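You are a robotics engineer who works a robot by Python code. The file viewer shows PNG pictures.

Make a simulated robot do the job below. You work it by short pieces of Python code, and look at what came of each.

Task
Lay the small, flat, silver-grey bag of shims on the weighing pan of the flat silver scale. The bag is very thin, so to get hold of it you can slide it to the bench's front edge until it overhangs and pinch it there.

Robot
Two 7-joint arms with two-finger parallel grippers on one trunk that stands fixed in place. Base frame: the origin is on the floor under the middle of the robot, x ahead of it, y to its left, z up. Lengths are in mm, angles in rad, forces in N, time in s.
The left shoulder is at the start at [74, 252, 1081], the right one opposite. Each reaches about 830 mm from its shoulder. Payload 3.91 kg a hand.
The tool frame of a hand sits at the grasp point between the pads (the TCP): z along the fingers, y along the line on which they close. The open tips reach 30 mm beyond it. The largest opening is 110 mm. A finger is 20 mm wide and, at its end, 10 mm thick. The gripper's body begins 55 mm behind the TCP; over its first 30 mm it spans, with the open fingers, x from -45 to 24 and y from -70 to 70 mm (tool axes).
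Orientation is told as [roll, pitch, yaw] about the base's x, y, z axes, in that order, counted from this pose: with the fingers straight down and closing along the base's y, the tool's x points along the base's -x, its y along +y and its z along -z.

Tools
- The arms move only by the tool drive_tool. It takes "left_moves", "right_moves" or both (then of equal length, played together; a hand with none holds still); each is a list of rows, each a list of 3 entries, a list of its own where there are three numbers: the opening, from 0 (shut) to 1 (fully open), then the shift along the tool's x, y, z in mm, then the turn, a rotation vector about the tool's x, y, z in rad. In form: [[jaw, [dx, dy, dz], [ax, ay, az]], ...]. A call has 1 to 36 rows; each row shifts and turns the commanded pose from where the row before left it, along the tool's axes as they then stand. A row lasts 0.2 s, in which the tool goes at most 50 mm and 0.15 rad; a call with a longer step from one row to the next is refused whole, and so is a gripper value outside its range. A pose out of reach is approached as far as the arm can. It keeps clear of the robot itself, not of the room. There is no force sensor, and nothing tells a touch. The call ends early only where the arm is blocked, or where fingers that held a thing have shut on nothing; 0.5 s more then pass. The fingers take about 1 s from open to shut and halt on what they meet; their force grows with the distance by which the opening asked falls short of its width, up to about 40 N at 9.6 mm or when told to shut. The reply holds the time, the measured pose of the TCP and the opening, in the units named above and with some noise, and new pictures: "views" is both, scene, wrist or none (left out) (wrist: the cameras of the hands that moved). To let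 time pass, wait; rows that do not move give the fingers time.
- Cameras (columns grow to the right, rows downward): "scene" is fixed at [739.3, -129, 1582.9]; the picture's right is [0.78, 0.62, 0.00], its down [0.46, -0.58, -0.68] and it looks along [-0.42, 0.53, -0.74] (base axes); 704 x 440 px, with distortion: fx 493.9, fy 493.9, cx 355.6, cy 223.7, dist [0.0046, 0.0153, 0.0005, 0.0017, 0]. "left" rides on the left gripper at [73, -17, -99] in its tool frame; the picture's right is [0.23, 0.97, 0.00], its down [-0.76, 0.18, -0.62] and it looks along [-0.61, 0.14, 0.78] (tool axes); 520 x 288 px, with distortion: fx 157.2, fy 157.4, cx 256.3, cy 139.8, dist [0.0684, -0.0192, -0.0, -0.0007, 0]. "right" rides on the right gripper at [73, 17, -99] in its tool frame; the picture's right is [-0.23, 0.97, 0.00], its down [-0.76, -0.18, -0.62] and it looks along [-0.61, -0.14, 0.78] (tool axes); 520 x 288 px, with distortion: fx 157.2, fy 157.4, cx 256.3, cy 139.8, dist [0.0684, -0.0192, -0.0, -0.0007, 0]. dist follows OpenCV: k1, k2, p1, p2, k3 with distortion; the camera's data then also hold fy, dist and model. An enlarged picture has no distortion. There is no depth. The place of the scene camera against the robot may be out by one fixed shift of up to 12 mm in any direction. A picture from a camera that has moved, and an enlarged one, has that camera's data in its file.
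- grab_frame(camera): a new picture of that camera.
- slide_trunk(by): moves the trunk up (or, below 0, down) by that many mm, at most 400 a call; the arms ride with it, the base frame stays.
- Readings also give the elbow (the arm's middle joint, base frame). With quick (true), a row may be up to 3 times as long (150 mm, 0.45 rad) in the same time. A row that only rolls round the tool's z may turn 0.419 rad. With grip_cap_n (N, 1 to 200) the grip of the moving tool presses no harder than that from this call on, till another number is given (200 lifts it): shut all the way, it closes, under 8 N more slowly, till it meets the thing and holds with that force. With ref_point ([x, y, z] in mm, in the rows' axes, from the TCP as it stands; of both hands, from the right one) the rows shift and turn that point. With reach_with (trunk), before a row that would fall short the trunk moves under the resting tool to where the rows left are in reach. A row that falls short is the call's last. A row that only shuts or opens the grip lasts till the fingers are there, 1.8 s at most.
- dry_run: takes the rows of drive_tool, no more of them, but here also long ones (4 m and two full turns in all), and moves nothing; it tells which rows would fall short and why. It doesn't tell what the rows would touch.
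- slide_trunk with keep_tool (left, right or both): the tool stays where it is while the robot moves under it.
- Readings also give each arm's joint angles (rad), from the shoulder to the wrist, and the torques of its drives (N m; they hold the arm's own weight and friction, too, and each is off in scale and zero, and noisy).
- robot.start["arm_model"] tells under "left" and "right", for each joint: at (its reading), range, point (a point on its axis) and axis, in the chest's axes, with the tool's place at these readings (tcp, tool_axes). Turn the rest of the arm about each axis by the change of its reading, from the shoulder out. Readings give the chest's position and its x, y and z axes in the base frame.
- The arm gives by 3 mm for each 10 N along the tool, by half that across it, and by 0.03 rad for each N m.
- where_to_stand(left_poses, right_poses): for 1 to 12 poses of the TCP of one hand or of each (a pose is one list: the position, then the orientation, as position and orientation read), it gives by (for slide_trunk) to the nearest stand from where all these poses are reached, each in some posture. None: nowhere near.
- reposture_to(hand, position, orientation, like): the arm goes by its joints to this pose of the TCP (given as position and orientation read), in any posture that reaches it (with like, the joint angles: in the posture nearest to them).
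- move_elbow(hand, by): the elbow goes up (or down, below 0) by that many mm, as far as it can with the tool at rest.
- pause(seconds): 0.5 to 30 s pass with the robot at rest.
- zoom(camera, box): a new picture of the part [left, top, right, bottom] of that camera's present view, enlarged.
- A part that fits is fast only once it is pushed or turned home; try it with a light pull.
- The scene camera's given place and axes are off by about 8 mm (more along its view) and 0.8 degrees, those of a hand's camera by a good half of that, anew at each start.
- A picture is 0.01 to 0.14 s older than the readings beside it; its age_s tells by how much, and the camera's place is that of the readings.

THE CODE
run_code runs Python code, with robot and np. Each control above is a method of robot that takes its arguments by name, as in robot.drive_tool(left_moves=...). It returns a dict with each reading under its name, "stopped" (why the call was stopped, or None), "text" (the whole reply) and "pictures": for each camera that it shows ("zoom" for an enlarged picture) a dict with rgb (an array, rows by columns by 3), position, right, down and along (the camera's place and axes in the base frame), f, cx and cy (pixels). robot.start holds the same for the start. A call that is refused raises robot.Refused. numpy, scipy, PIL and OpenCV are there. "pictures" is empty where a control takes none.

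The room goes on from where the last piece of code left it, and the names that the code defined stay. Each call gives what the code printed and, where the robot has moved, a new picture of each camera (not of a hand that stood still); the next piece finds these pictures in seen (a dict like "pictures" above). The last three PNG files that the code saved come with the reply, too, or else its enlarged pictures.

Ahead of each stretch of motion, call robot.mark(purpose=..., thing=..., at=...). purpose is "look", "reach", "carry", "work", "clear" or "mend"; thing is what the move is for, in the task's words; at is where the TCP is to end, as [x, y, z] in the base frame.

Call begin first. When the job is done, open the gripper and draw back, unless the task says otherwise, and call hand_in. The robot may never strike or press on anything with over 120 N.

Request:
begin()

```text
The code runs in /workdir/runs/start0.
clock: 0.0
left_position: [299.9, 363.0, 1128.9]
left_orientation: [-0.001, -0.001, 0.002]
left_grip_width: 109.9
left_joint angles: [0.756, 2.0, 0.421, 2.196, 2.307, -1.785, 0.757]
left_joint torques: [5.24, 12.12, 8.66, -7.34, 0.0, -0.01, 0.04]
left_elbow: [69.8, 551.9, 1233.6]
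right_position: [425.8, 72.3, 1193.1]
right_orientation: [-0.001, -0.003, -0.001]
right_grip_width: 110.0
right_joint angles: [2.594, -0.086, -1.216, 1.182, -1.206, 2.011, -1.707]
right_joint torques: [17.03, 3.78, 6.48, -2.41, 0.0, -0.13, -0.01]
right_elbow: [362.0, -197.6, 1242.7]
trunk travel left (down, up): [-345.0, 169.0]
chest position: [56.6, -0.1, 1091.5]
chest axes: [[0.8565, 0.0, -0.5161], [0.0, 1.0, 0.0], [0.5161, 0.0, 0.8565]]
at 0 s; pictures: scene, right, left
```

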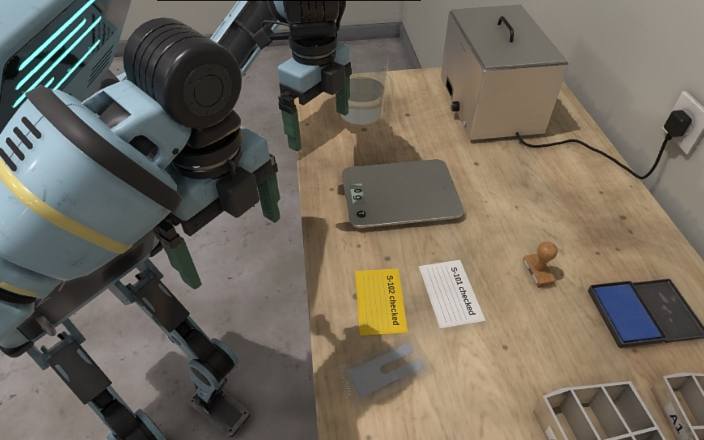

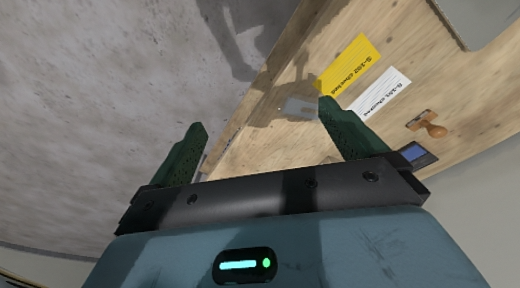

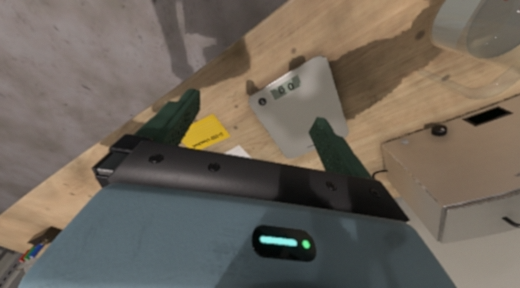

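```python
import cv2
from PIL import Image
print(robot.start.keys())
for k,v in robot.start['pictures'].items():
    print(k,{a:b for a,b in v.items() if a!='rgb'})
print(robot.start['arm_model'])
z1=robot.zoom(camera='scene',box=[300,310,460,410])
z2=robot.zoom(camera='scene',box=[320,140,480,240])
z3=robot.zoom(camera='right',box=[240,70,370,142])
print(z1['text'])
```

```text
dict_keys(['stopped', 'text', 'clock', 'left_position', 'left_orientation', 'left_grip_width', 'left_joint angles', 'left_joint torques', 'left_elbow', 'right_position', 'right_orientation', 'right_grip_width', 'right_joint angles', 'right_joint torques', 'right_elbow', 'trunk travel left (down, up)', 'chest position', 'chest axes', 'pictures', 'arm_model'])
scene {'position': array([ 739.3, -129. , 1582.9]), 'right': array([0.7818, 0.6236, 0.    ]), 'down': array([ 0.4596, -0.5762, -0.6759]), 'along': array([-0.4215,  0.5284, -0.737 ]), 'f': 493.9, 'cx': 355.6, 'cy': 223.7, 'fy': 493.9, 'dist': array([0.0046, 0.0153, 0.0005, 0.0017, 0.    ]), 'model': 'radial', 'age_s': 0.065}
right {'position': array([ 353.6,   90.8, 1289.4]), 'right': array([2.257e-01, 9.742e-01, 1.000e-04]), 'down': array([ 0.7619, -0.1767,  0.6232]), 'along': array([ 0.607 , -0.1406, -0.7822]), 'f': 157.2, 'cx': 256.3, 'cy': 139.8, 'fy': 157.4, 'dist': array([ 0.0684, -0.0192, -0.    , -0.0007,  0.    ]), 'model': 'radial', 'age_s': 0.081}
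left {'position': array([ 226.2,  345.2, 1228.9]), 'right': array([-2.305e-01,  9.731e-01, -9.000e-04]), 'down': array([0.7601, 0.1807, 0.6241]), 'along': array([ 0.6075,  0.1432, -0.7813]), 'f': 157.2, 'cx': 256.3, 'cy': 139.8, 'fy': 157.4, 'dist': array([ 0.0684, -0.0192, -0.    , -0.0007,  0.    ]), 'model': 'radial', 'age_s': 0.066}
{'left': {'at': [0.75643, 2.00085, 0.42062, 2.19475, 2.30663, -1.7853, 0.75712], 'range': [[-1.15192, 2.96706], [-0.40143, 2.56563], [-2.56563, 2.56563], [0.03491, 2.51327], [-2.86234, 2.86234], [-2.00713, 2.00713], [-3.00197, 3.00197]], 'point': [[20.0, 182.0, 0.0], [20.0, 252.0, 0.0], [-8.6, 342.7, 30.3], [-63.0, 549.4, 127.8], [-13.7, 502.7, 205.0], [90.6, 362.9, 320.0], [119.0, 362.9, 272.9]], 'axis': [[0.0, -1.0, 0.0], [0.7272, 0.0, 0.6864], [0.2862, -0.9089, -0.3032], [0.8665, 0.3806, -0.3231], [-0.4992, 0.6693, -0.5504], [-0.5866, -0.7285, -0.3539], [-0.5169, 0.0004, 0.856]], 'slides': [False, False, False, False, False, False, False], 'tcp': [188.8, 362.9, 157.3], 'tool_axes': [[-0.856, -0.0025, -0.5169], [-0.0019, 1.0, -0.0016], [0.5169, -0.0004, -0.856]]}, 'right': {'at': [2.59356, -0.08482, -1.21649, 1.18194, -1.20655, 2.00992, -1.70606], 'range': [[-1.15192, 2.96706], [-0.40143, 2.56563], [-2.56563, 2.56563], [0.03491, 2.51327], [-2.86234, 2.86234], [-2.00713, 2.00713], [-3.00197, 3.00197]], 'point': [[20.0, -182.0, 0.0], [20.0, -252.0, 0.0], [71.8, -243.5, 84.9], [182.7, -195.8, 286.4], [189.6, -115.9, 350.7], [165.4, 71.5, 439.9], [193.9, 71.5, 392.8]], 'axis': [[0.0, -1.0, 0.0], [0.8535, 0.0, -0.5211], [0.5192, 0.0847, 0.8505], [-0.7852, -0.3458, 0.5138], [-0.1155, 0.8968, 0.427], [-0.8482, 0.1347, -0.5123], [0.517, 0.0, -0.856]], 'slides': [False, False, False, False, False, False, False], 'tcp': [263.7, 71.5, 277.3], 'tool_axes':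 [[-0.856, -0.0002, -0.517], [-0.0002, 1.0, -0.0001], [0.517, 0.0, -0.856]]}}
4.40 times; it has an f, cx and cy of its own
at 0 s; pictures: 002_zoom.png, 003_zoom.png, 004_zoom.png
```

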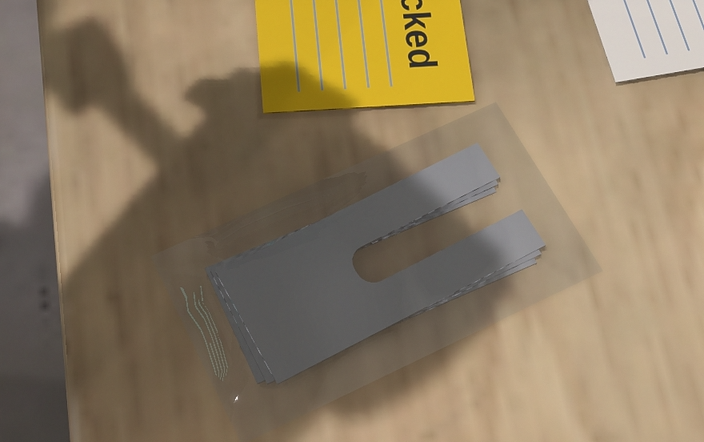

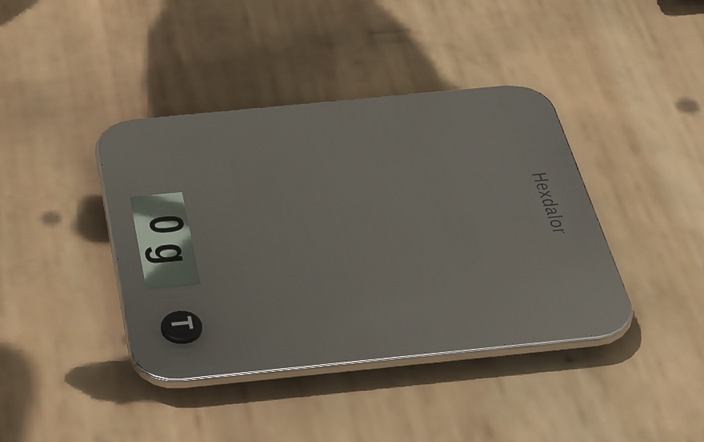

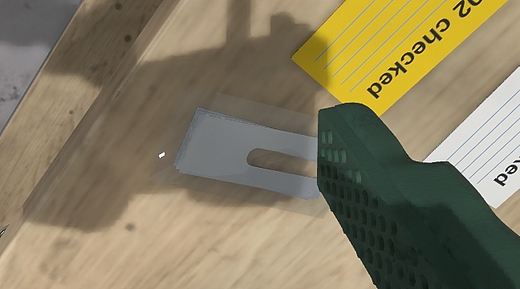

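```python
def P(r): 
    p=r['pictures']; return p['zoom'] if 'zoom' in p else list(p.values())[0]
def ray(c,u,v):
    if c.get('dist') is not None and np.any(c['dist']):
        K=np.array([[c['f'],0,c['cx']],[0,c.get('fy',c['f']),c['cy']],[0,0,1]])
        x,y=cv2.undistortPoints(np.array([[[u,v]]],float),K,np.array(c['dist'],float))[0,0]
    else:
        x=(u-c['cx'])/c['f']; y=(v-c['cy'])/c.get('fy',c['f'])
    d=c['along']+x*c['right']+y*c['down']; return np.array(c['position'],float),d/np.linalg.norm(d)
def onz(c,u,v,z):
    o,d=ray(c,u,v); return o+d*(z-o[2])/d[2]
def tri(*obs):
    A=np.zeros((3,3));b=np.zeros(3);R=[ray(*o) for o in obs]
    for o,d in R:
        M=np.eye(3)-np.outer(d,d);A+=M;b+=M@o
    p=np.linalg.solve(A,b)
    return p,[round(float(np.linalg.norm(np.cross(p-o,d))),1) for o,d in R]
def proj(c,p):
    q=np.array(p)-c['position'];x=q@c['right']/(q@c['along']);y=q@c['down']/(q@c['along'])
    if c.get('dist') is not None and np.any(c['dist']):
        k1,k2,p1,p2,k3=c['dist'];r2=x*x+y*y;s=1+k1*r2+k2*r2*r2
        x,y=x*s+2*p1*x*y+p2*(r2+2*x*x),y*s+p1*(r2+2*y*y)+2*p2*x*y
    return np.array([c['cx']+c['f']*x,c['cy']+c.get('fy',c['f'])*y])
np.set_printoptions(precision=3,suppress=True)
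Z1,Z2,Z3=P(z1),P(z2),P(z3)
Z4=P(robot.zoom(camera='scene',box=[340,245,500,345]))
Z5=P(robot.zoom(camera='right',box=[290,25,440,125]))
Z6=P(robot.zoom(camera='left',box=[170,45,380,165]))
for Z in (Z1,Z2,Z3,Z4,Z5,Z6): print({a:b for a,b in Z.items() if a!='rgb'},Z['rgb'].shape)
```

```text
{'position': array([ 739.3, -129. , 1582.9]), 'right': array([0.782, 0.624, 0.   ]), 'down': array([ 0.46 , -0.576, -0.676]), 'along': array([-0.421,  0.528, -0.737]), 'f': 2174.2, 'cx': 245.0, 'cy': -378.6, 'age_s': 0.065} (442, 704, 3)
{'position': array([ 739.3, -129. , 1582.9]), 'right': array([0.782, 0.624, 0.   ]), 'down': array([ 0.46 , -0.576, -0.676]), 'along': array([-0.421,  0.528, -0.737]), 'f': 2175.3, 'cx': 156.8, 'cy': 369.3, 'age_s': 0.065} (442, 704, 3)
{'position': array([ 353.6,   90.8, 1289.4]), 'right': array([0.226, 0.974, 0.   ]), 'down': array([ 0.762, -0.177,  0.623]), 'along': array([ 0.607, -0.141, -0.782]), 'f': 639.6, 'cx': 67.8, 'cy': 279.9, 'age_s': 0.081} (289, 520, 3)
{'position': array([ 739.3, -129. , 1582.9]), 'right': array([0.782, 0.624, 0.   ]), 'down': array([ 0.46 , -0.576, -0.676]), 'along': array([-0.421,  0.528, -0.737]), 'f': 2176.4, 'cx': 68.7, 'cy': -93.3, 'age_s': 0.065} (442, 704, 3)
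{'position': array([ 353.6,   90.8, 1289.4]), 'right': array([0.226, 0.974, 0.   ]), 'down': array([ 0.762, -0.177,  0.623]), 'along': array([ 0.607, -0.141, -0.782]), 'f': 467.5, 'cx': -48.2, 'cy': 330.6, 'age_s': 0.081} (289, 520, 3)
{'position': array([ 226.2,  345.2, 1228.9]), 'right': array([-0.231,  0.973, -0.001]), 'down': array([0.76 , 0.181, 0.624]), 'along': array([ 0.608,  0.143, -0.781]), 'f': 385.7, 'cx': 216.6, 'cy': 227.2, 'age_s': 0.066} (289, 520, 3)
at 0 s; pictures: 005_zoom.png, 006_zoom.png, 007_zoom.png
```

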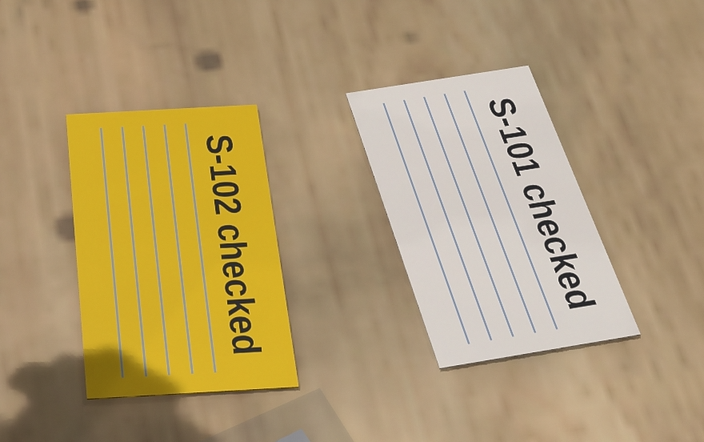

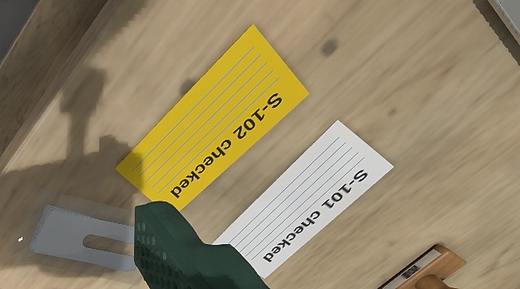

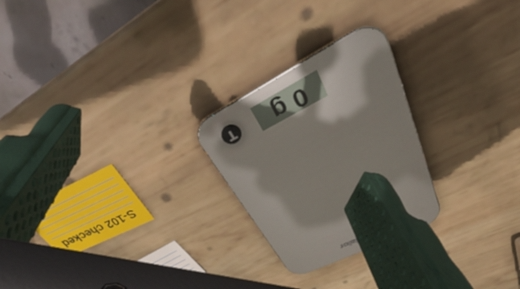

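```python
pts={'y_tl':[(Z4,66.5,114.5),(Z5,253,24.5),(Z6,111.5,165.5)],
'y_tr':[(Z4,257,105),(Z5,310,96),(Z6,154,218.5)],
'y_bl':[(Z4,86.5,398.5),(Z5,115.5,168)],
'w_tl':[(Z4,346,93.5),(Z5,337.5,120.5),(Z6,174,240.5)],
'w_tr':[(Z4,528,66),(Z5,394,166)],
'knot':[(Z4,208,60),(Z5,329,47),(Z6,167,173.5)],
'shim_tl':[(Z1,211,270),(Z3,197,108)],
'slot':[(Z1,353,265),(Z3,247,157)],
'T':[(Z2,181,326),(Z6,231.5,134)]}
for k,o in pts.items():
    print(k,*tri(*o))
    if len(o)==3: print('   ',tri(o[0],o[1]),tri(o[0],o[2]),tri(o[1],o[2]))
```

```text
y_tl [427.175 281.716 905.554] [13.4, 8.4, 8.1]
    (array([429.15 , 265.851, 927.705]), [7.3, 7.3]) (array([422.651, 281.613, 902.453]), [10.0, 10.0]) (array([435.804, 288.904, 895.63 ]), [1.9, 1.9])
y_tr [482.058 329.793 907.312] [12.0, 9.7, 7.9]
    (array([482.913, 311.897, 929.443]), [6.1, 6.1]) (array([476.708, 330.68 , 903.475]), [8.5, 8.5]) (array([494.082, 338.755, 894.32 ]), [3.3, 3.3])
y_bl [507.445 180.63  917.746] [7.6, 7.6]
w_tl [505.743 354.924 908.251] [11.1, 8.9, 8.1]
    (array([505.662, 337.125, 928.138]), [5.1, 5.1]) (array([500.765, 356.234, 904.975]), [8.3, 8.3]) (array([519.05 , 364.798, 894.555]), [2.3, 2.3])
w_tr [552.488 391.233 926.71 ] [3.7, 3.7]
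knot [446.838 340.892 891.901] [8.0, 18.5, 12.4]
    (array([454.656, 319.032, 927.047]), [5.7, 5.7]) (array([437.236, 341.956, 883.489]), [0.5, 0.5]) (array([456.536, 347.893, 877.629]), [14.2, 14.2])
shim_tl [528.787 125.657 911.926] [6.7, 6.7]
slot [565.748 152.878 919.436] [6.3, 6.3]
T [356.57  381.621 921.602] [10.2, 10.2]
at 0 s; pictures: none, as the robot has not moved
```

```python
Z7=P(robot.zoom(camera='scene',box=[250,55,410,155]))
Z8=P(robot.zoom(camera='scene',box=[120,160,330,292]))
Z9=P(robot.zoom(camera='right',box=[130,0,450,190]))
```

```text
at 0 s; pictures: 008_zoom.png, 009_zoom.png, 010_zoom.png
```

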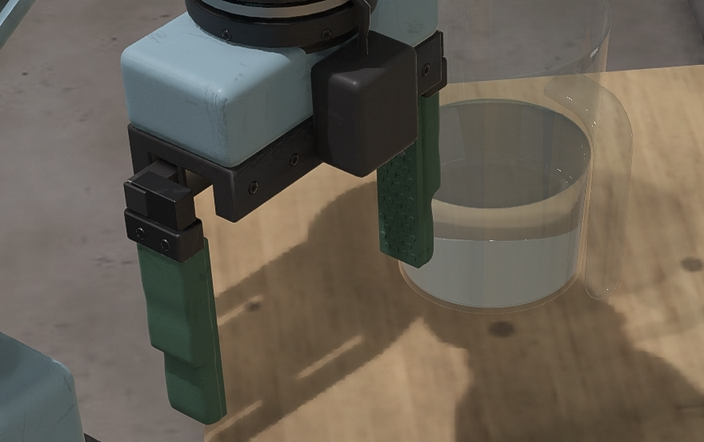

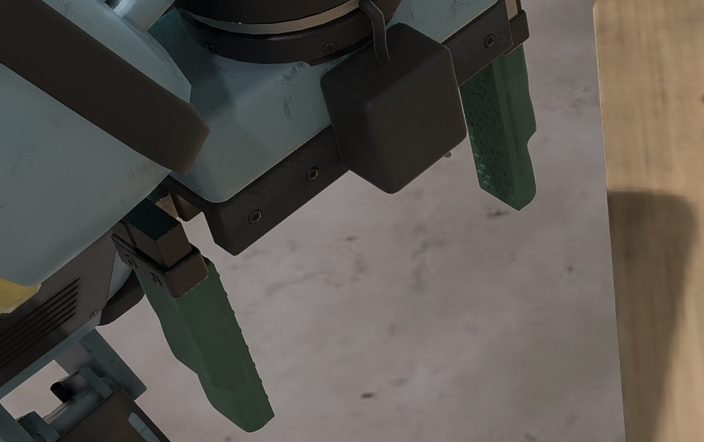

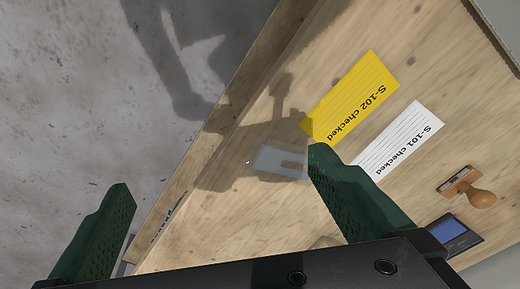

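```python
from scipy.spatial.transform import Rotation as Rot
R0=np.diag([-1.,1,-1])
def Rof(o): return Rot.from_euler('xyz',o).as_matrix()@R0
def rpy(R): return Rot.from_matrix(R@R0.T).as_euler('xyz')
def pose(r,h): return np.array(r[h+'_position'],float),Rof(r[h+'_orientation'])
def overlay(c,ptsl,name,scale=2,lines=[]):
    im=cv2.resize(c['rgb'],None,fx=scale,fy=scale,interpolation=cv2.INTER_CUBIC)
    f=lambda p:tuple(int(round(a)) for a in (proj(c,p)+.5)*scale-.5)
    for p in ptsl: cv2.circle(im,f(p),3,(255,0,0),-1)
    for a,b in lines: cv2.line(im,f(a),f(b),(255,0,0),1)
    Image.fromarray(im).save(name)
def tipl(p,R,w):
    L=[]
    for s in (-1,1):
        c=[p+R@np.array([x,s*(w/2+y),30]) for x,y in ((-10,0),(10,0),(10,10),(-10,10))]
        L+=[(c[i],c[(i+1)%4]) for i in range(4)]
        L+=[(c[i],c[i]-R[:,2]*30) for i in range(4)]
    return L
S=robot.start
overlay(Z7,[],'a.png',lines=tipl(*pose(S,'left'),110))
overlay(Z8,[],'b.png',lines=tipl(*pose(S,'right'),110))
overlay(Z9,[],'c.png',lines=tipl(*pose(S,'right'),110))
```

```text
at 0 s; pictures: a.png, b.png, c.png
```

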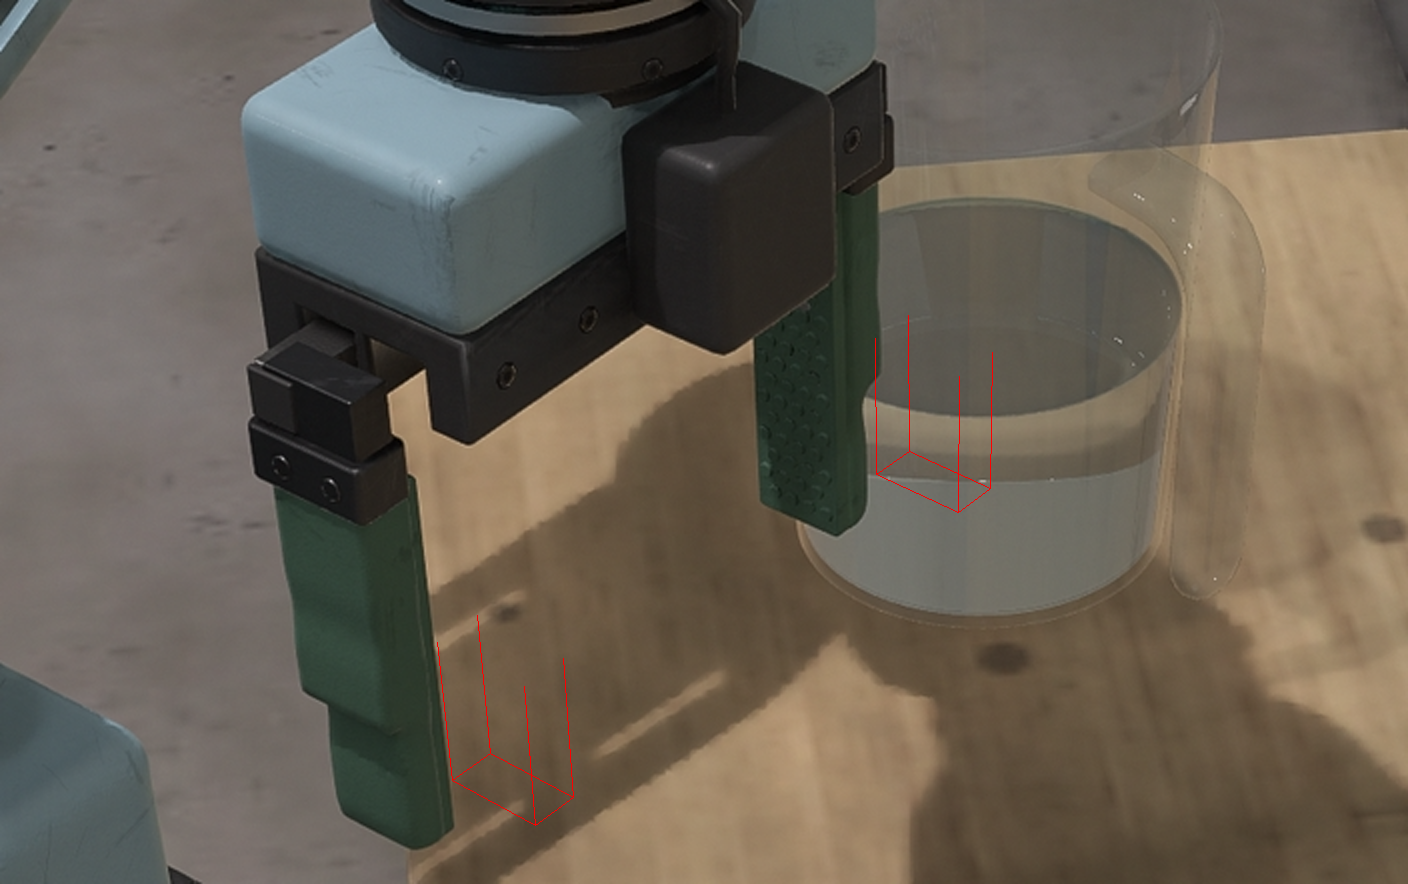

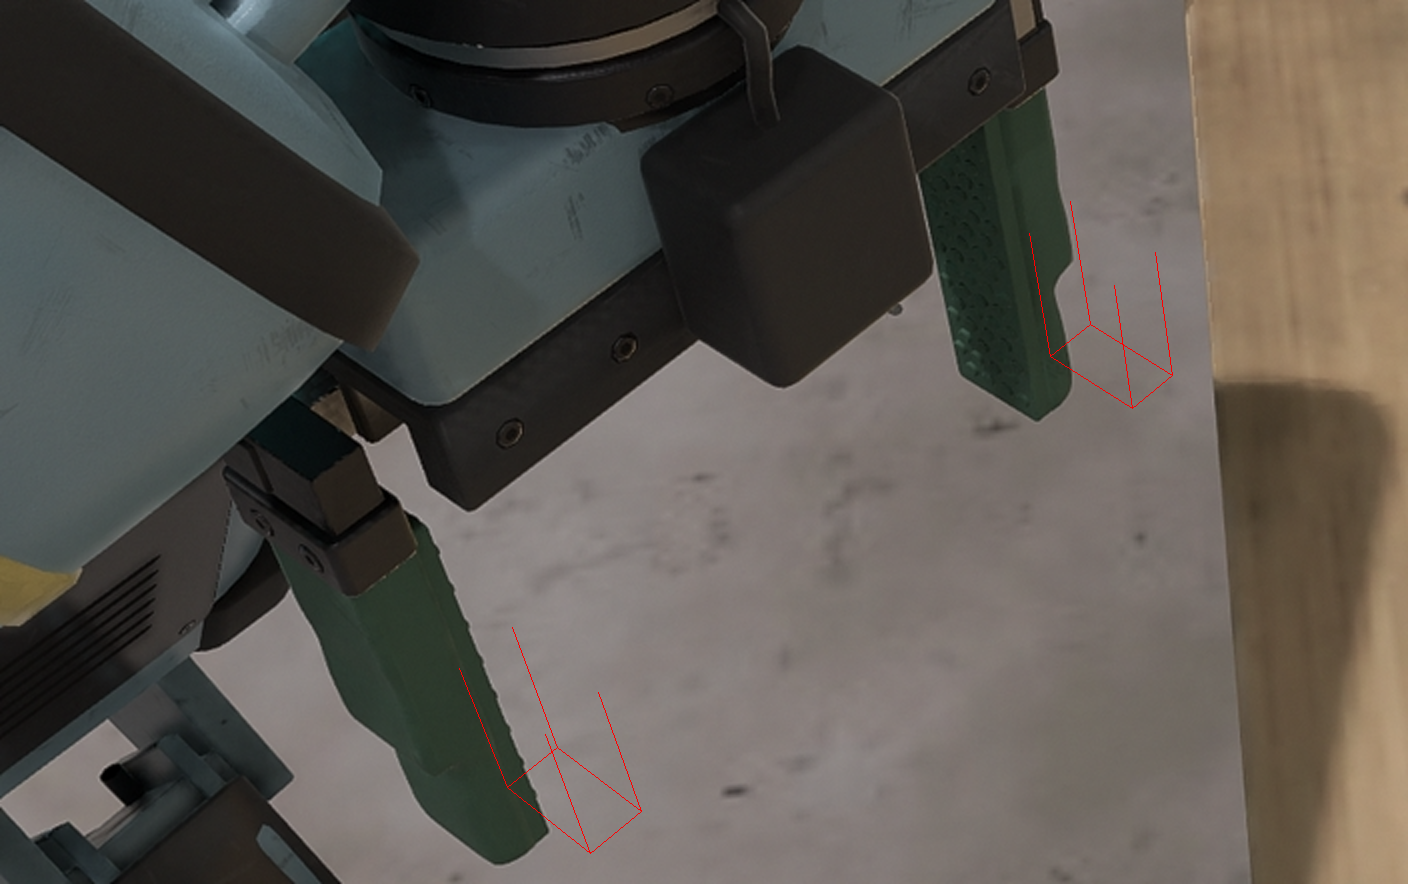

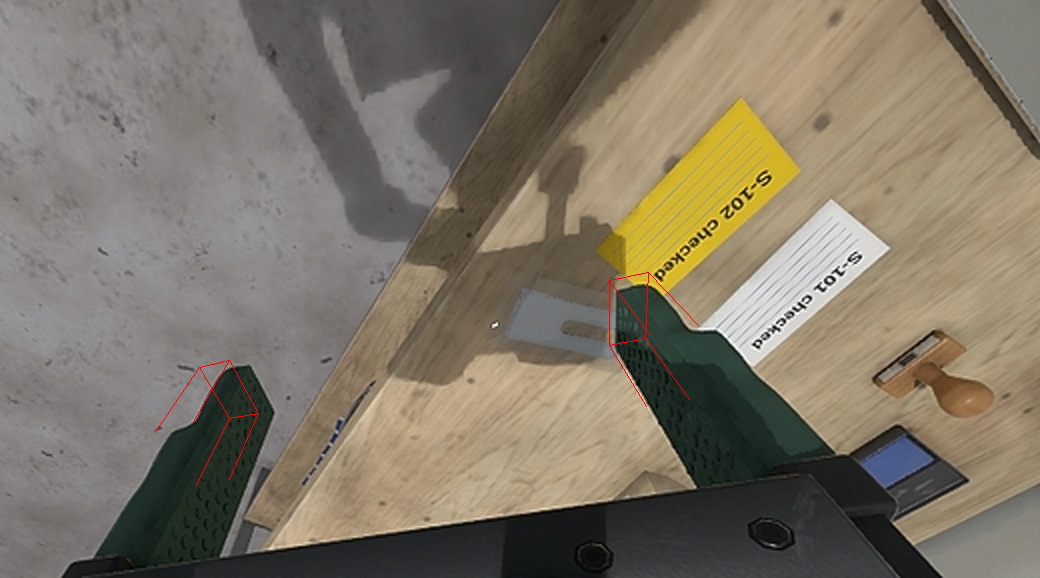

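```python
Z10=P(robot.zoom(camera='right',box=[160,70,360,181]))
Z11=P(robot.zoom(camera='left',box=[150,55,370,177]))
Z12=P(robot.zoom(camera='scene',box=[260,60,704,338]))
overlay(Z10,[],'a.png',scale=3)
overlay(Z11,[],'b.png',scale=3)
overlay(Z12,[],'c.png',scale=2)
```

```text
at 0 s; pictures: a.png, b.png, c.png
```

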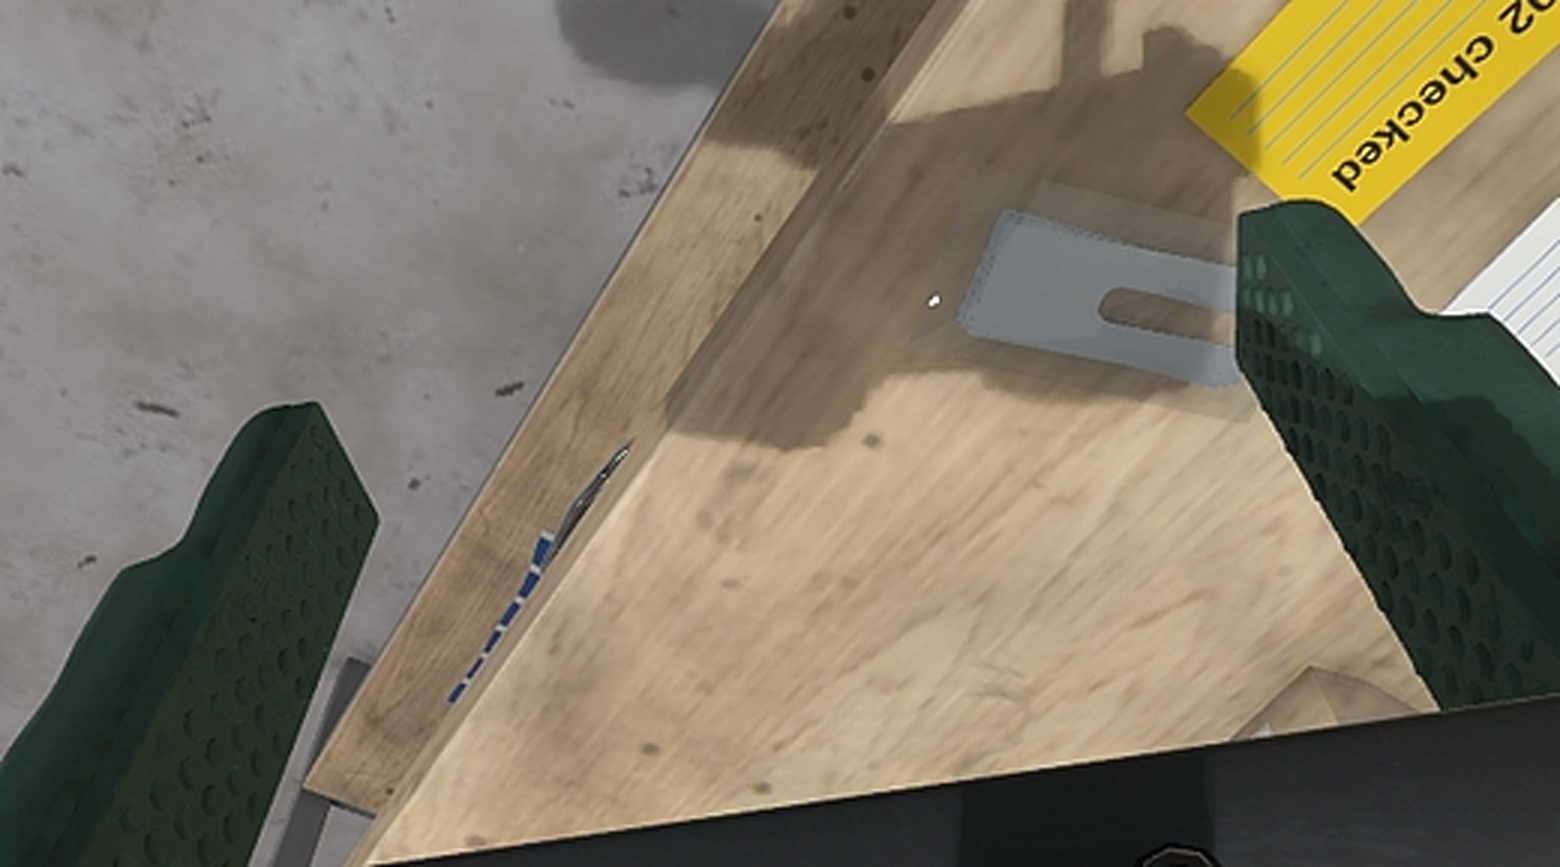

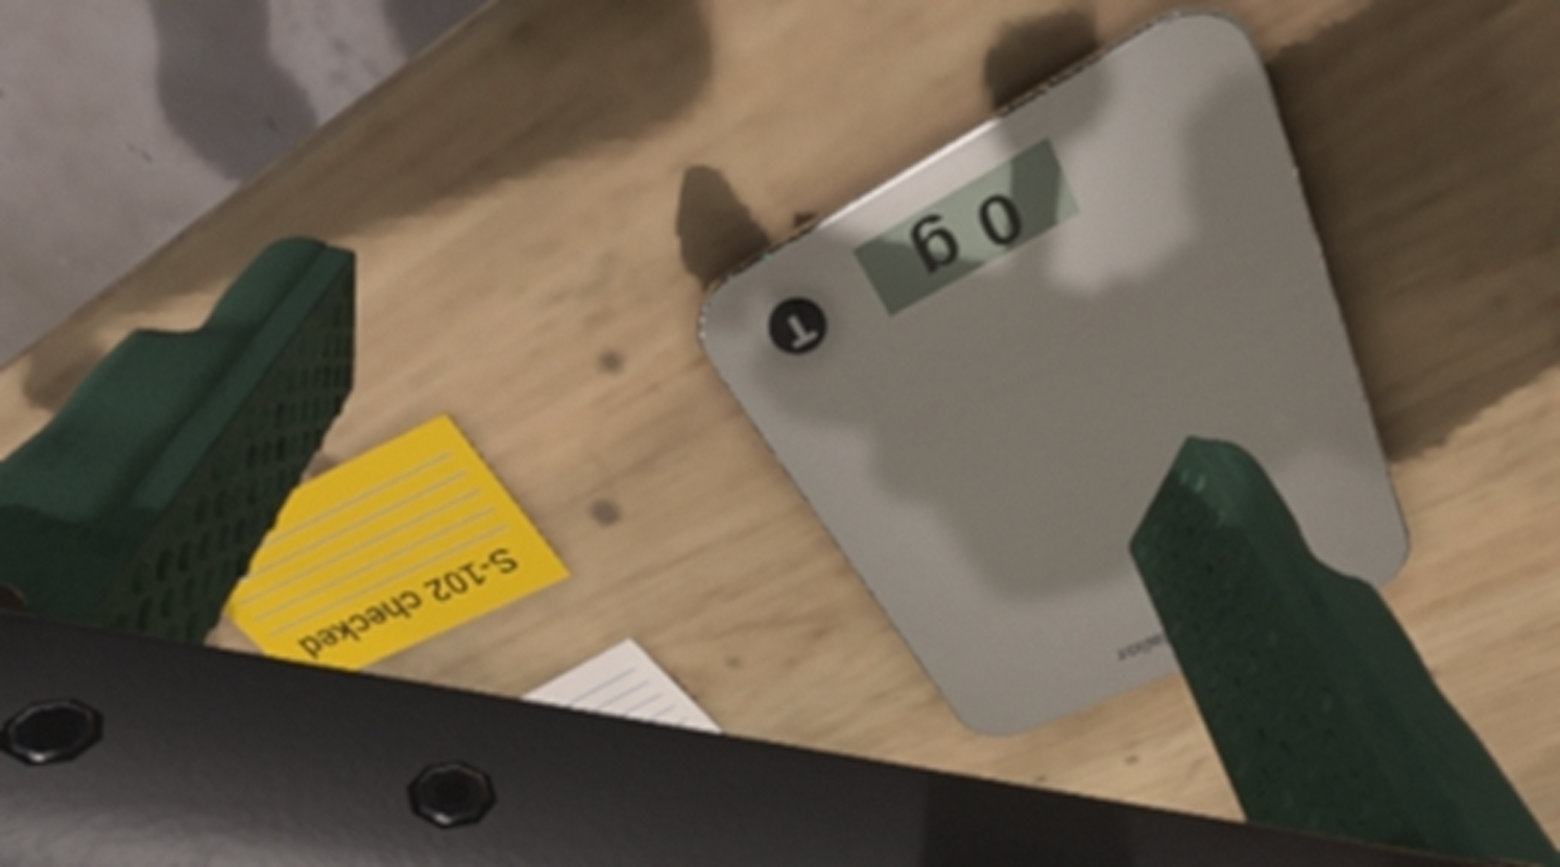

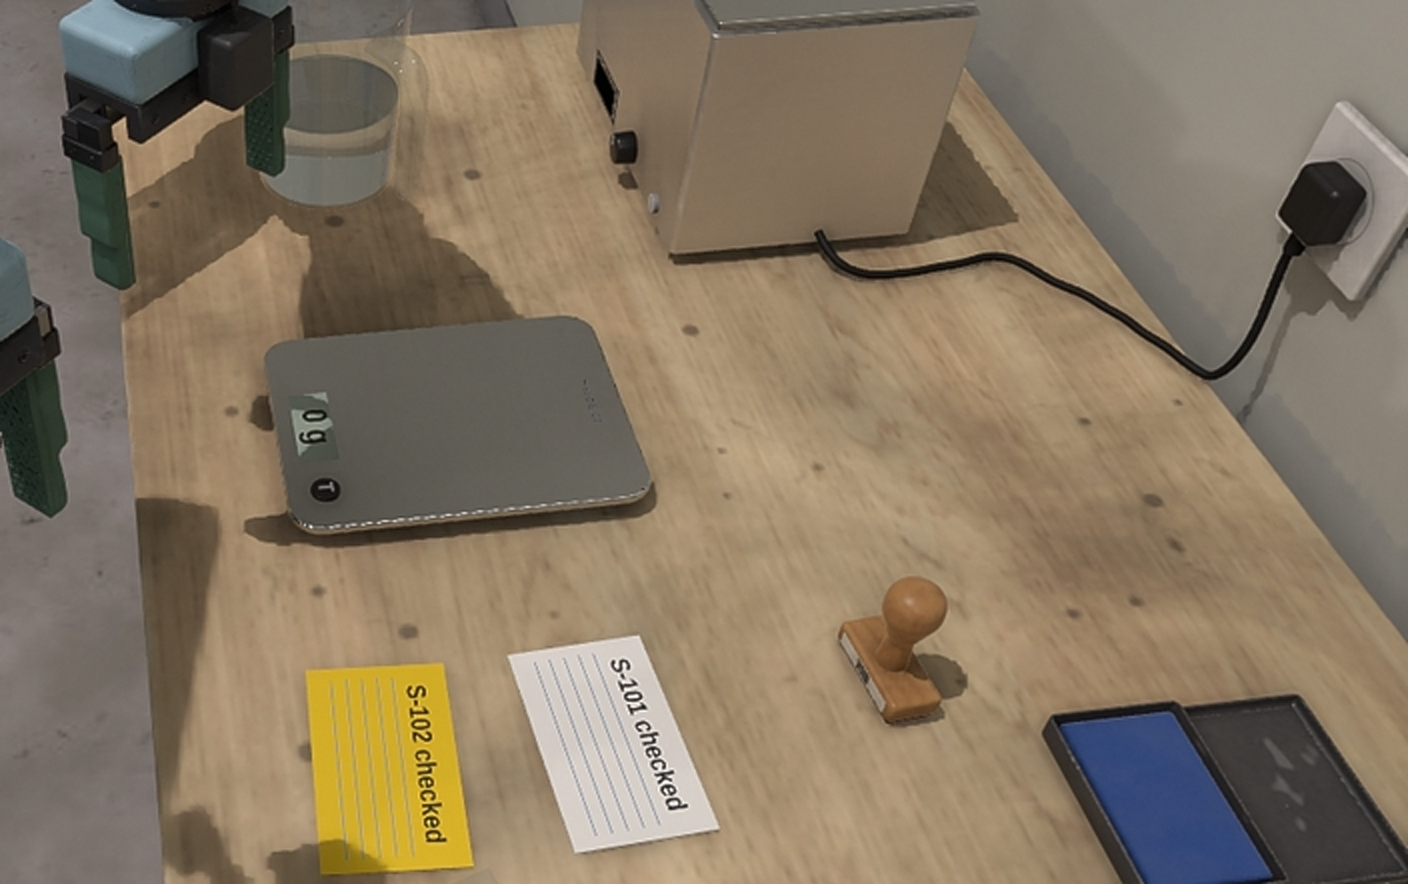

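```python
from scipy.optimize import least_squares
def sc(u,v,s): return ((u+.5)/s-.5,(v+.5)/s-.5)
for Z in (Z1,Z2,Z4,Z7,Z8,Z12): Z['id']='scene'
for Z in (Z3,Z5,Z9,Z10): Z['id']='right'
for Z in (Z6,Z11): Z['id']='left'
E={k:np.zeros(6) for k in ('scene','left','right')}
def corr(c,EE=None):
    e=(EE or E)[c['id']]; M=np.c_[c['right'],c['down'],c['along']]
    d=dict(c); d['position']=c['position']+M@e[:3]; M2=M@Rot.from_rotvec(e[3:]).as_matrix()
    d['right'],d['down'],d['along']=M2.T; return d
pL,RL=pose(S,'left');pR,RR=pose(S,'right')
# control: (cam,u,v,p,R,w,sx,sy)
CT=[(Z7,*sc(761,503,2),pL,RL,110,1,1),(Z7,*sc(838,538,2),pL,RL,110,-1,1),(Z7,*sc(454,827,2),pL,RL,110,-1,-1),
(Z8,*sc(958,372,2),pR,RR,110,1,1),(Z8,*sc(1038,422,2),pR,RR,110,-1,1),(Z8,*sc(550,831,2),pR,RR,110,-1,-1),
(Z10,*sc(317,401,3),pR,RR,110,1,-1),(Z10,*sc(380,520,3),pR,RR,110,-1,-1),(Z10,*sc(1238,213,3),pR,RR,110,1,1),(Z10,*sc(1236,361,3),pR,RR,110,-1,1),
(Z11,*sc(355,251,3),pL,RL,110,1,-1),(Z11,*sc(354,388,3),pL,RL,110,-1,-1),(Z11,*sc(1188,435,3),pL,RL,110,1,1),(Z11,*sc(1128,546,3),pL,RL,110,-1,1)]
# name: (height above bench or None, obs)
OB={'y_tl':(0.5,pts['y_tl']),'y_tr':(0.5,pts['y_tr']),'y_bl':(0.5,pts['y_bl']),'w_tl':(0.5,pts['w_tl']),'w_tr':(0.5,pts['w_tr']),
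'knot':(0,[(Z4,208,60),(Z5,329,47),(Z11,*sc(604,512,3))]),
'knot2':(0,[(Z12,*sc(318,591,2)),(Z9,*sc(835,18,2)),(Z11,*sc(611,361,3))]),
'slot':(2,pts['slot']),
'T':(None,[(Z2,181,326),(Z11,*sc(797,325,3))]),
'd1':(None,[(Z2,130.5,197),(Z11,*sc(1048,138,3))]),
'd2':(None,[(Z2,182,192),(Z11,*sc(1080,211,3))]),
'd3':(None,[(Z2,201,284),(Z11,*sc(891,316,3))]),
'd4':(None,[(Z2,147,289),(Z11,*sc(853,248,3))]),
'stamp':(None,[(Z12,*sc(915,607,2)),(Z9,*sc(966,396,2))]),
}
def BA(verbose=True):
    names=list(OB); x0=[0]*18+[900,0,0]
    for n in names: x0+=list(tri(*[(corr(o[0]),o[1],o[2]) for o in OB[n][1]])[0])
    def res(x,show=False):
        EE={k:x[6*i:6*i+6] for i,k in enumerate(('scene','left','right'))}
        r=list(EE['scene']/[9,9,11,.01,.01,.01])+list(EE['left']/[3,3,4,.006,.006,.006])+list(EE['right']/[3,3,4,.006,.006,.006])+[x[19]/.7,x[20]/.5]
        for c,u,v,p,R,w,sx,sy in CT:
            q=p+R@[sx*(10+x[20]),sy*w/2,30+x[19]]; d=np.linalg.norm(q-c['position'])
            e=(proj(corr(c,EE),q)-[u,v])/c['f']*d
            if show: print('ct',c['id'],e)
            r+=list(e/(0.6 if c['id']=='scene' else 0.4))
        for i,n in enumerate(names):
            q=x[21+3*i:24+3*i];h,obs=OB[n]
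            if h is not None: r.append((q[2]-x[18]-h)/(0.1+h*.6))
            es=[]
            for c,u,v in obs:
                d=np.linalg.norm(q-c['position']);e=(proj(corr(c,EE),q)-[u,v])/c['f']*d
                r+=list(e/((0.4 if c['id']=='scene' else 0.25+d*.0015)*(3 if n=='stamp' else 1)));es.append(np.round(e,1).tolist())
            if show: print(n,q,es)
        return np.array(r)
    s=least_squares(res,np.array(x0,float),x_scale='jac')
    for i,k in enumerate(('scene','left','right')): E[k]=s.x[6*i:6*i+6]
    if verbose: res(s.x,True)
    C=np.linalg.inv(s.jac.T@s.jac)
    print(E,'zb',s.x[18],'+-',C[18,18]**.5,s.x[19:21],'cost',s.cost)
    return s.x[18],{n:s.x[21+3*i:24+3*i] for i,n in enumerate(names)}
zb,PT=BA()
```

```text
ct scene [-0.144  0.1  ]
ct scene [-0.063 -0.006]
ct scene [ 0.545 -0.403]
ct scene [0.119 0.581]
ct scene [-0.271  0.113]
ct scene [-0.031 -0.429]
ct right [-0.054 -0.006]
ct right [-0.077  0.257]
ct right [-0.003 -0.113]
ct right [-0.053 -0.136]
ct left [0.058 0.102]
ct left [-0.083  0.208]
ct left [ 0.065 -0.197]
ct left [-0.03  -0.047]
y_tl [431.358 285.425 903.066] [[0.3, 0.1], [0.0, 0.1], [-0.2, -1.7]]
y_tr [488.37  334.619 903.05 ] [[0.3, 0.2], [-0.8, -1.7], [0.2, 0.4]]
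y_bl [513.322 189.93  902.72 ] [[0.0, -0.2], [-0.6, 0.4]]
w_tl [513.108 360.62  903.025] [[0.1, 0.2], [-0.1, -0.6], [0.4, -0.3]]
w_tr [563.263 416.892 902.772] [[-0.0, -0.1], [-0.1, 0.3]]
knot [458.888 342.052 902.303] [[-0.3, -0.1], [0.6, 0.9], [-0.1, 0.5]]
knot2 [400.767 335.024 902.296] [[-0.2, -0.3], [0.5, 0.7], [-0.7, 0.5]]
slot [573.387 160.669 905.501] [[-0.1, 0.2], [0.9, -0.5]]
T [366.452 387.858 920.451] [[-0.0, 0.0], [0.1, 0.1]]
d1 [299.355 438.989 920.245] [[0.1, -0.0], [-0.1, -0.1]]
d2 [315.8   455.577 920.165] [[-0.1, 0.1], [0.2, 0.2]]
d3 [357.591 414.05  919.597] [[-0.0, 0.0], [0.0, 0.0]]
d4 [340.637 397.551 919.403] [[-0.1, 0.0], [0.1, 0.2]]
stamp [683.182 475.301 958.185] [[-0.1, 0.3], [1.2, 0.4]]
{'scene': array([12.717,  2.877, -7.806,  0.007,  0.008,  0.018]), 'left': array([-1.881,  3.23 , -2.019,  0.001, -0.003, -0.002]), 'right': array([-4.264, -0.541, -5.214,  0.001,  0.002, -0.002])} zb 902.31971556926 +- 1.5359875221191248 [ 0.266 -0.426] cost 19.799120037184366
at 0 s; pictures: none, as the robot has not moved
```

```python
e=[onz(corr(Z1),38,0,zb),onz(corr(Z1),71,441,zb),onz(corr(Z12),*sc(123,330,2),zb),onz(corr(Z12),*sc(134,490,2),zb),onz(corr(Z10),*sc(366,862,3),zb),onz(corr(Z10),*sc(667,433,3),zb),onz(corr(Z10),*sc(975,0,3),zb)]
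e=np.array(e);print(e)
m=e[:4].mean(0);u,s,vt=np.linalg.svd(e[:4]-m);t=vt[0]*np.sign(vt[0][1]);n=np.array([t[1],-t[0],0])
print(n,t,np.degrees(np.arctan2(n[1],n[0])),e@n)
N,T=n,t;D=m@n
def B(p): return np.array([p@N-D,p@T,p[2]-zb])
def W(a,b,h): return N*(a+D)+T*b+np.array([0,0,zb+h])
bag=[onz(corr(Z1),u,v,zb+2) for u,v in ((149,259),(496,102),(601,270),(240,437))]
for p in bag: print('bag',p,B(p))
for u,v in ((208,271),(476,143),(546,246),(277,381),(353,265)): print('shim',B(onz(corr(Z1),u,v,zb+3)))
for k in PT: print(k,B(PT[k]))
def ortho(c,a0,a1,b0,b1,h,s,name,grid=20):
    c=corr(c)
    bb,aa=np.meshgrid(np.arange(b1,b0,-1/s),np.arange(a1,a0,-1/s))
    Pw=N*(aa[...,None]+D)+T*bb[...,None]+[0,0,zb+h]
    uv=proj(c,Pw)
    im=cv2.remap(c['rgb'],uv[0].astype('f4'),uv[1].astype('f4'),cv2.INTER_CUBIC)
    raw=im.copy()
    for a in range(int(np.ceil(a0/grid)*grid),int(a1),grid):
        cv2.putText(im,str(a),(2,int((a1-a)*s)),0,.4,(255,0,0))
        for b in range(int(np.ceil(b0/grid)*grid),int(b1),grid):
            cv2.circle(im,(int((b1-b)*s),int((a1-a)*s)),1,(255,0,0),-1)
            cv2.putText(im,str(b),(int((b1-b)*s),12),0,.4,(255,0,0))
    if name: Image.fromarray(im).save(name)
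    return raw
SC=S['pictures']['scene'];SC['id']='scene'
ortho(SC,-100,600,-450,700,0,1.2,'a.png',50)
ortho(Z1,-20,180,-360,-160,2,4,'b.png')
ortho(Z2,20,330,-30,250,17.5,3,'c.png');
```

```text
[[ 418.64   177.001  902.32 ]
 [ 535.992   58.983  902.32 ]
 [ 157.704  438.472  902.32 ]
 [ 263.611  331.225  902.32 ]
 [ 808.554 -217.457  902.32 ]
 [ 592.937   -0.955  902.32 ]
 [ 464.7    129.307  902.32 ]]
[0.708 0.706 0.   ] [-0.706  0.708 -0.   ] 44.94417592992822 [421.348 421.04  421.366 420.566 418.676 419.004 420.257]
bag [517.095 121.501 904.32 ] [  30.748 -279.287    2.   ]
bag [577.257 242.632 904.32 ] [ 158.9   -236.051    2.   ]
bag [640.068 210.334 904.32 ] [ 180.541 -303.282    2.   ]
bag [578.487  92.024 904.32 ] [  53.378 -343.519    2.   ]
shim [  49.899 -286.699    3.   ]
shim [ 148.413 -251.615    3.   ]
shim [ 164.01  -292.842    3.   ]
shim [  67.518 -327.346    3.   ]
shim [  98.37  -291.001    3.   ]
y_tl [  85.862 -102.697    0.746]
y_tr [ 160.966 -108.151    0.73 ]
y_bl [  76.417 -228.188    0.4  ]
w_tl [ 196.844 -107.223    0.705]
w_tr [ 272.095 -102.824    0.452]
knot [145.351 -82.064  -0.017]
knot2 [ 99.248 -45.98   -0.023]
slot [  98.26  -291.33     3.182]
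T [112.283  15.656  18.132]
d1 [100.912  99.245  17.925]
d2 [124.269  99.368  17.845]
d3 [124.514  40.454  17.277]
d4 [100.859  40.753  17.083]
stamp [ 398.234 -146.196   55.865]
at 0 s; pictures: a.png, b.png, c.png
```

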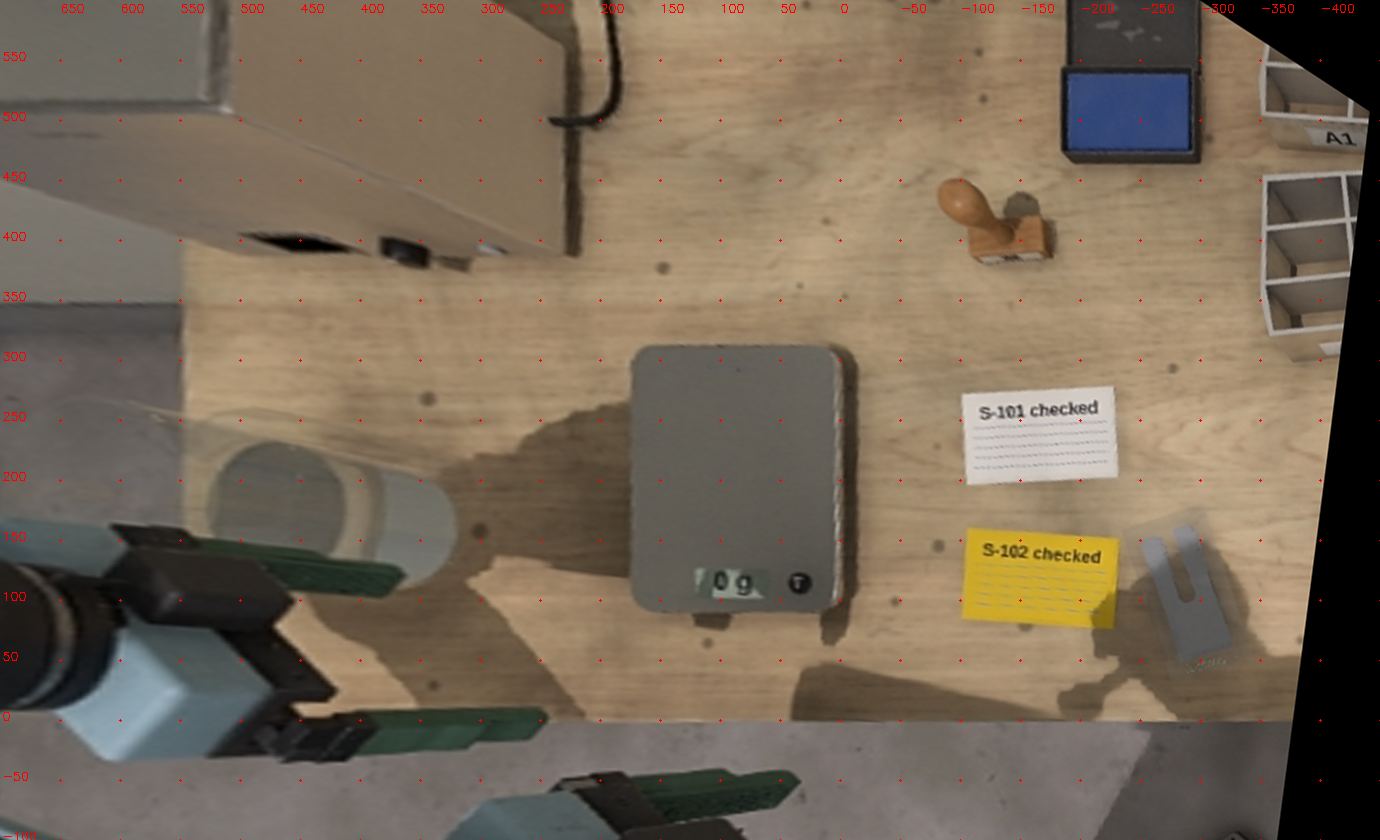

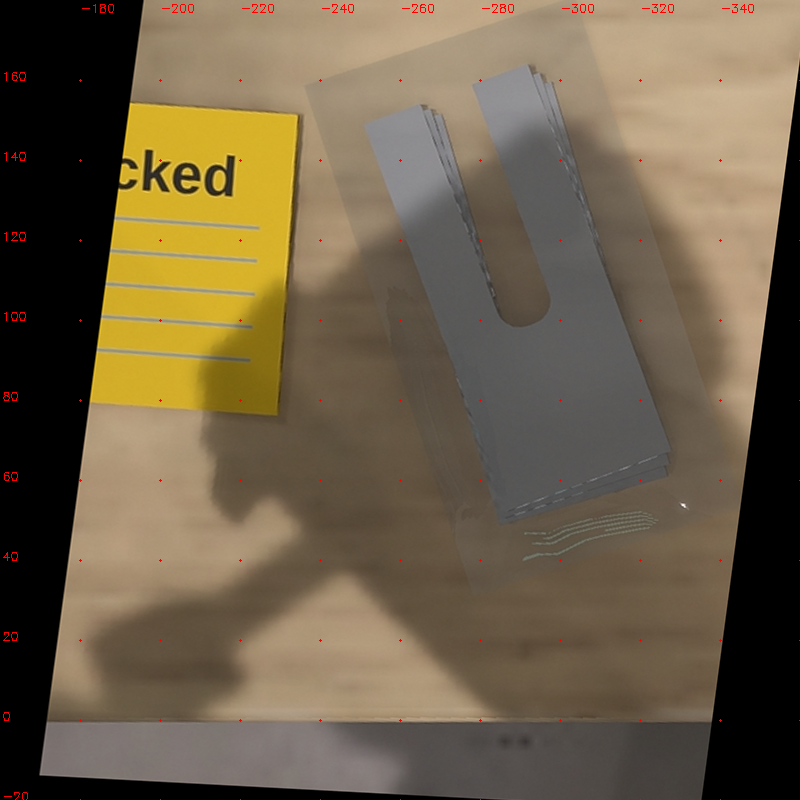

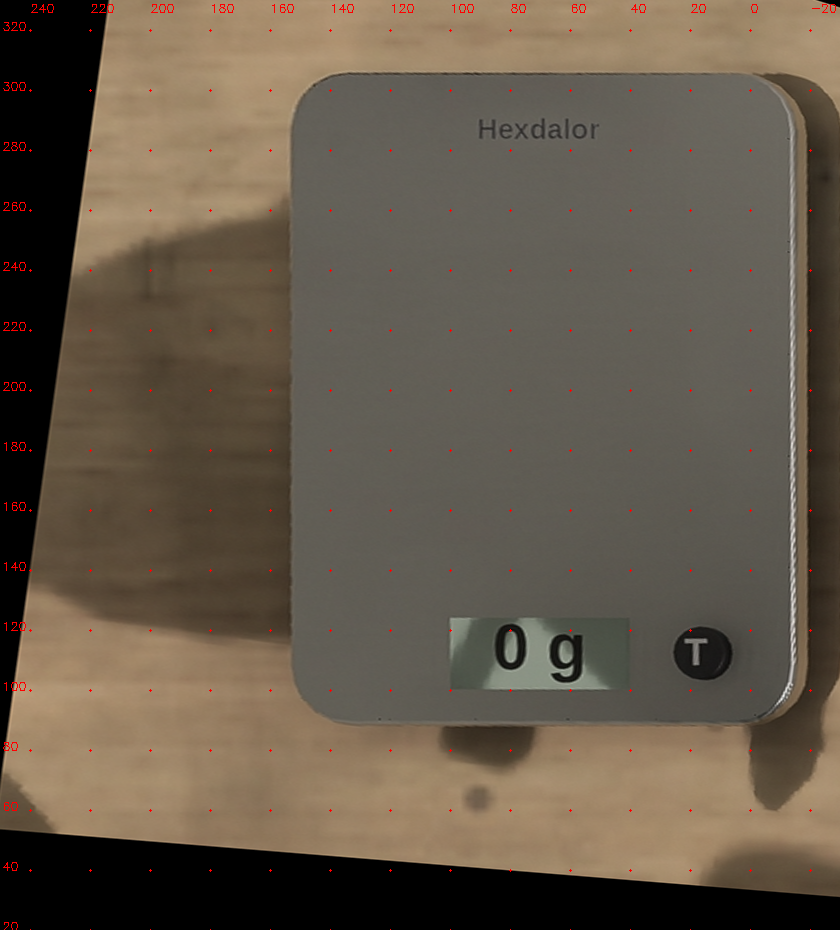

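```python
UP=np.array([0,0,1.])
def dirv(deg): return np.array([np.cos(np.radians(deg)),np.sin(np.radians(deg)),0])
def Rt(az,dip):
    d=dirv(az);s,c=np.sin(np.radians(dip)),np.cos(np.radians(dip))
    z=d*c-UP*s;y=d*s+UP*c;return np.c_[np.cross(y,z),y,z]
def rel(p0,Ra,p1,Rb,j): return [float(j),(Ra.T@(p1-p0)).tolist(),Rot.from_matrix(Ra.T@Rb).as_rotvec().tolist()]
def rows_of(p,R,wps):
    out=[]
    for p1,R1,j in wps: out.append(rel(p,R,p1,R1,j));p,R=p1,R1
    return out
bc=np.mean(bag,0);AZ=63.2;ax=dirv(AZ);print(bc,B(bc))
c0=bc+ax*12; sl=(B(bc)[0]-24)/(ax@N); c1=c0-ax*sl; bc1=bc-ax*sl
g=bc1-ax*(67.5-30+30)
pan=W(212,69,17.5)
for az2 in (50,63,75,90):
    wps=[(c0+UP*70,Rt(AZ,90),.27),(c0+UP*30,Rt(AZ,90),.27),(c1+UP*30,Rt(AZ,90),.27),(c1+UP*70,Rt(AZ,90),.27),
     (g-ax*50+UP*50,Rt(AZ,45),.3),(g-ax*60,Rt(AZ,0),.3),(g,Rt(AZ,0),.3),(g+UP*80,Rt(AZ,0),.3),
     (pan-dirv(az2)*60+UP*90,Rt(az2,20),.3),(pan-dirv(az2)*60+UP*40,Rt(az2,20),.3),(pan-dirv(az2)*110+UP*30,Rt(az2,30),.3)]
    r=robot.dry_run(right_moves=rows_of(pR,RR,wps));print(az2,r['text'])
print(r)
```

```text
[578.227 166.623 904.32 ] [ 105.892 -290.535    2.   ]
50 right hand would fall short: row 1, 2, 3, 9, 10, 11 (row 1: the arm would meet the robot's body; short by 193.0 mm and 0.297 rad; no clear posture reaches the last pose from here; with reach_with the robot looks for a place from which the rows are in reach)
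63 right hand would fall short: row 1, 2, 3, 9, 10, 11 (row 1: the arm would meet the robot's body; short by 193.0 mm and 0.297 rad; no clear posture reaches the last pose from here; with reach_with the robot looks for a place from which the rows are in reach)
75 right hand would fall short: row 1, 2, 3, 9, 10, 11 (row 1: the arm would meet the robot's body; short by 193.0 mm and 0.297 rad; no clear posture reaches the last pose from here; with reach_with the robot looks for a place from which the rows are in reach)
90 right hand would fall short: row 1, 2, 3, 9, 10, 11 (row 1: the arm would meet the robot's body; short by 193.0 mm and 0.297 rad; no clear posture reaches the last pose from here; with reach_with the robot looks for a place from which the rows are in reach)
{'stopped': None, 'text': "right hand would fall short: row 1, 2, 3, 9, 10, 11 (row 1: the arm would meet the robot's body; short by 193.0 mm and 0.297 rad; no clear posture reaches the last pose from here; with reach_with the robot looks for a place from which the rows are in reach)", 'right hand would fall short': "row 1, 2, 3, 9, 10, 11 (row 1: the arm would meet the robot's body; short by 193.0 mm and 0.297 rad; no clear posture reaches the last pose from here; with reach_with the robot looks for a place from which the rows are in reach)", 'pictures': {}}
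at 0 s; pictures: scene
```

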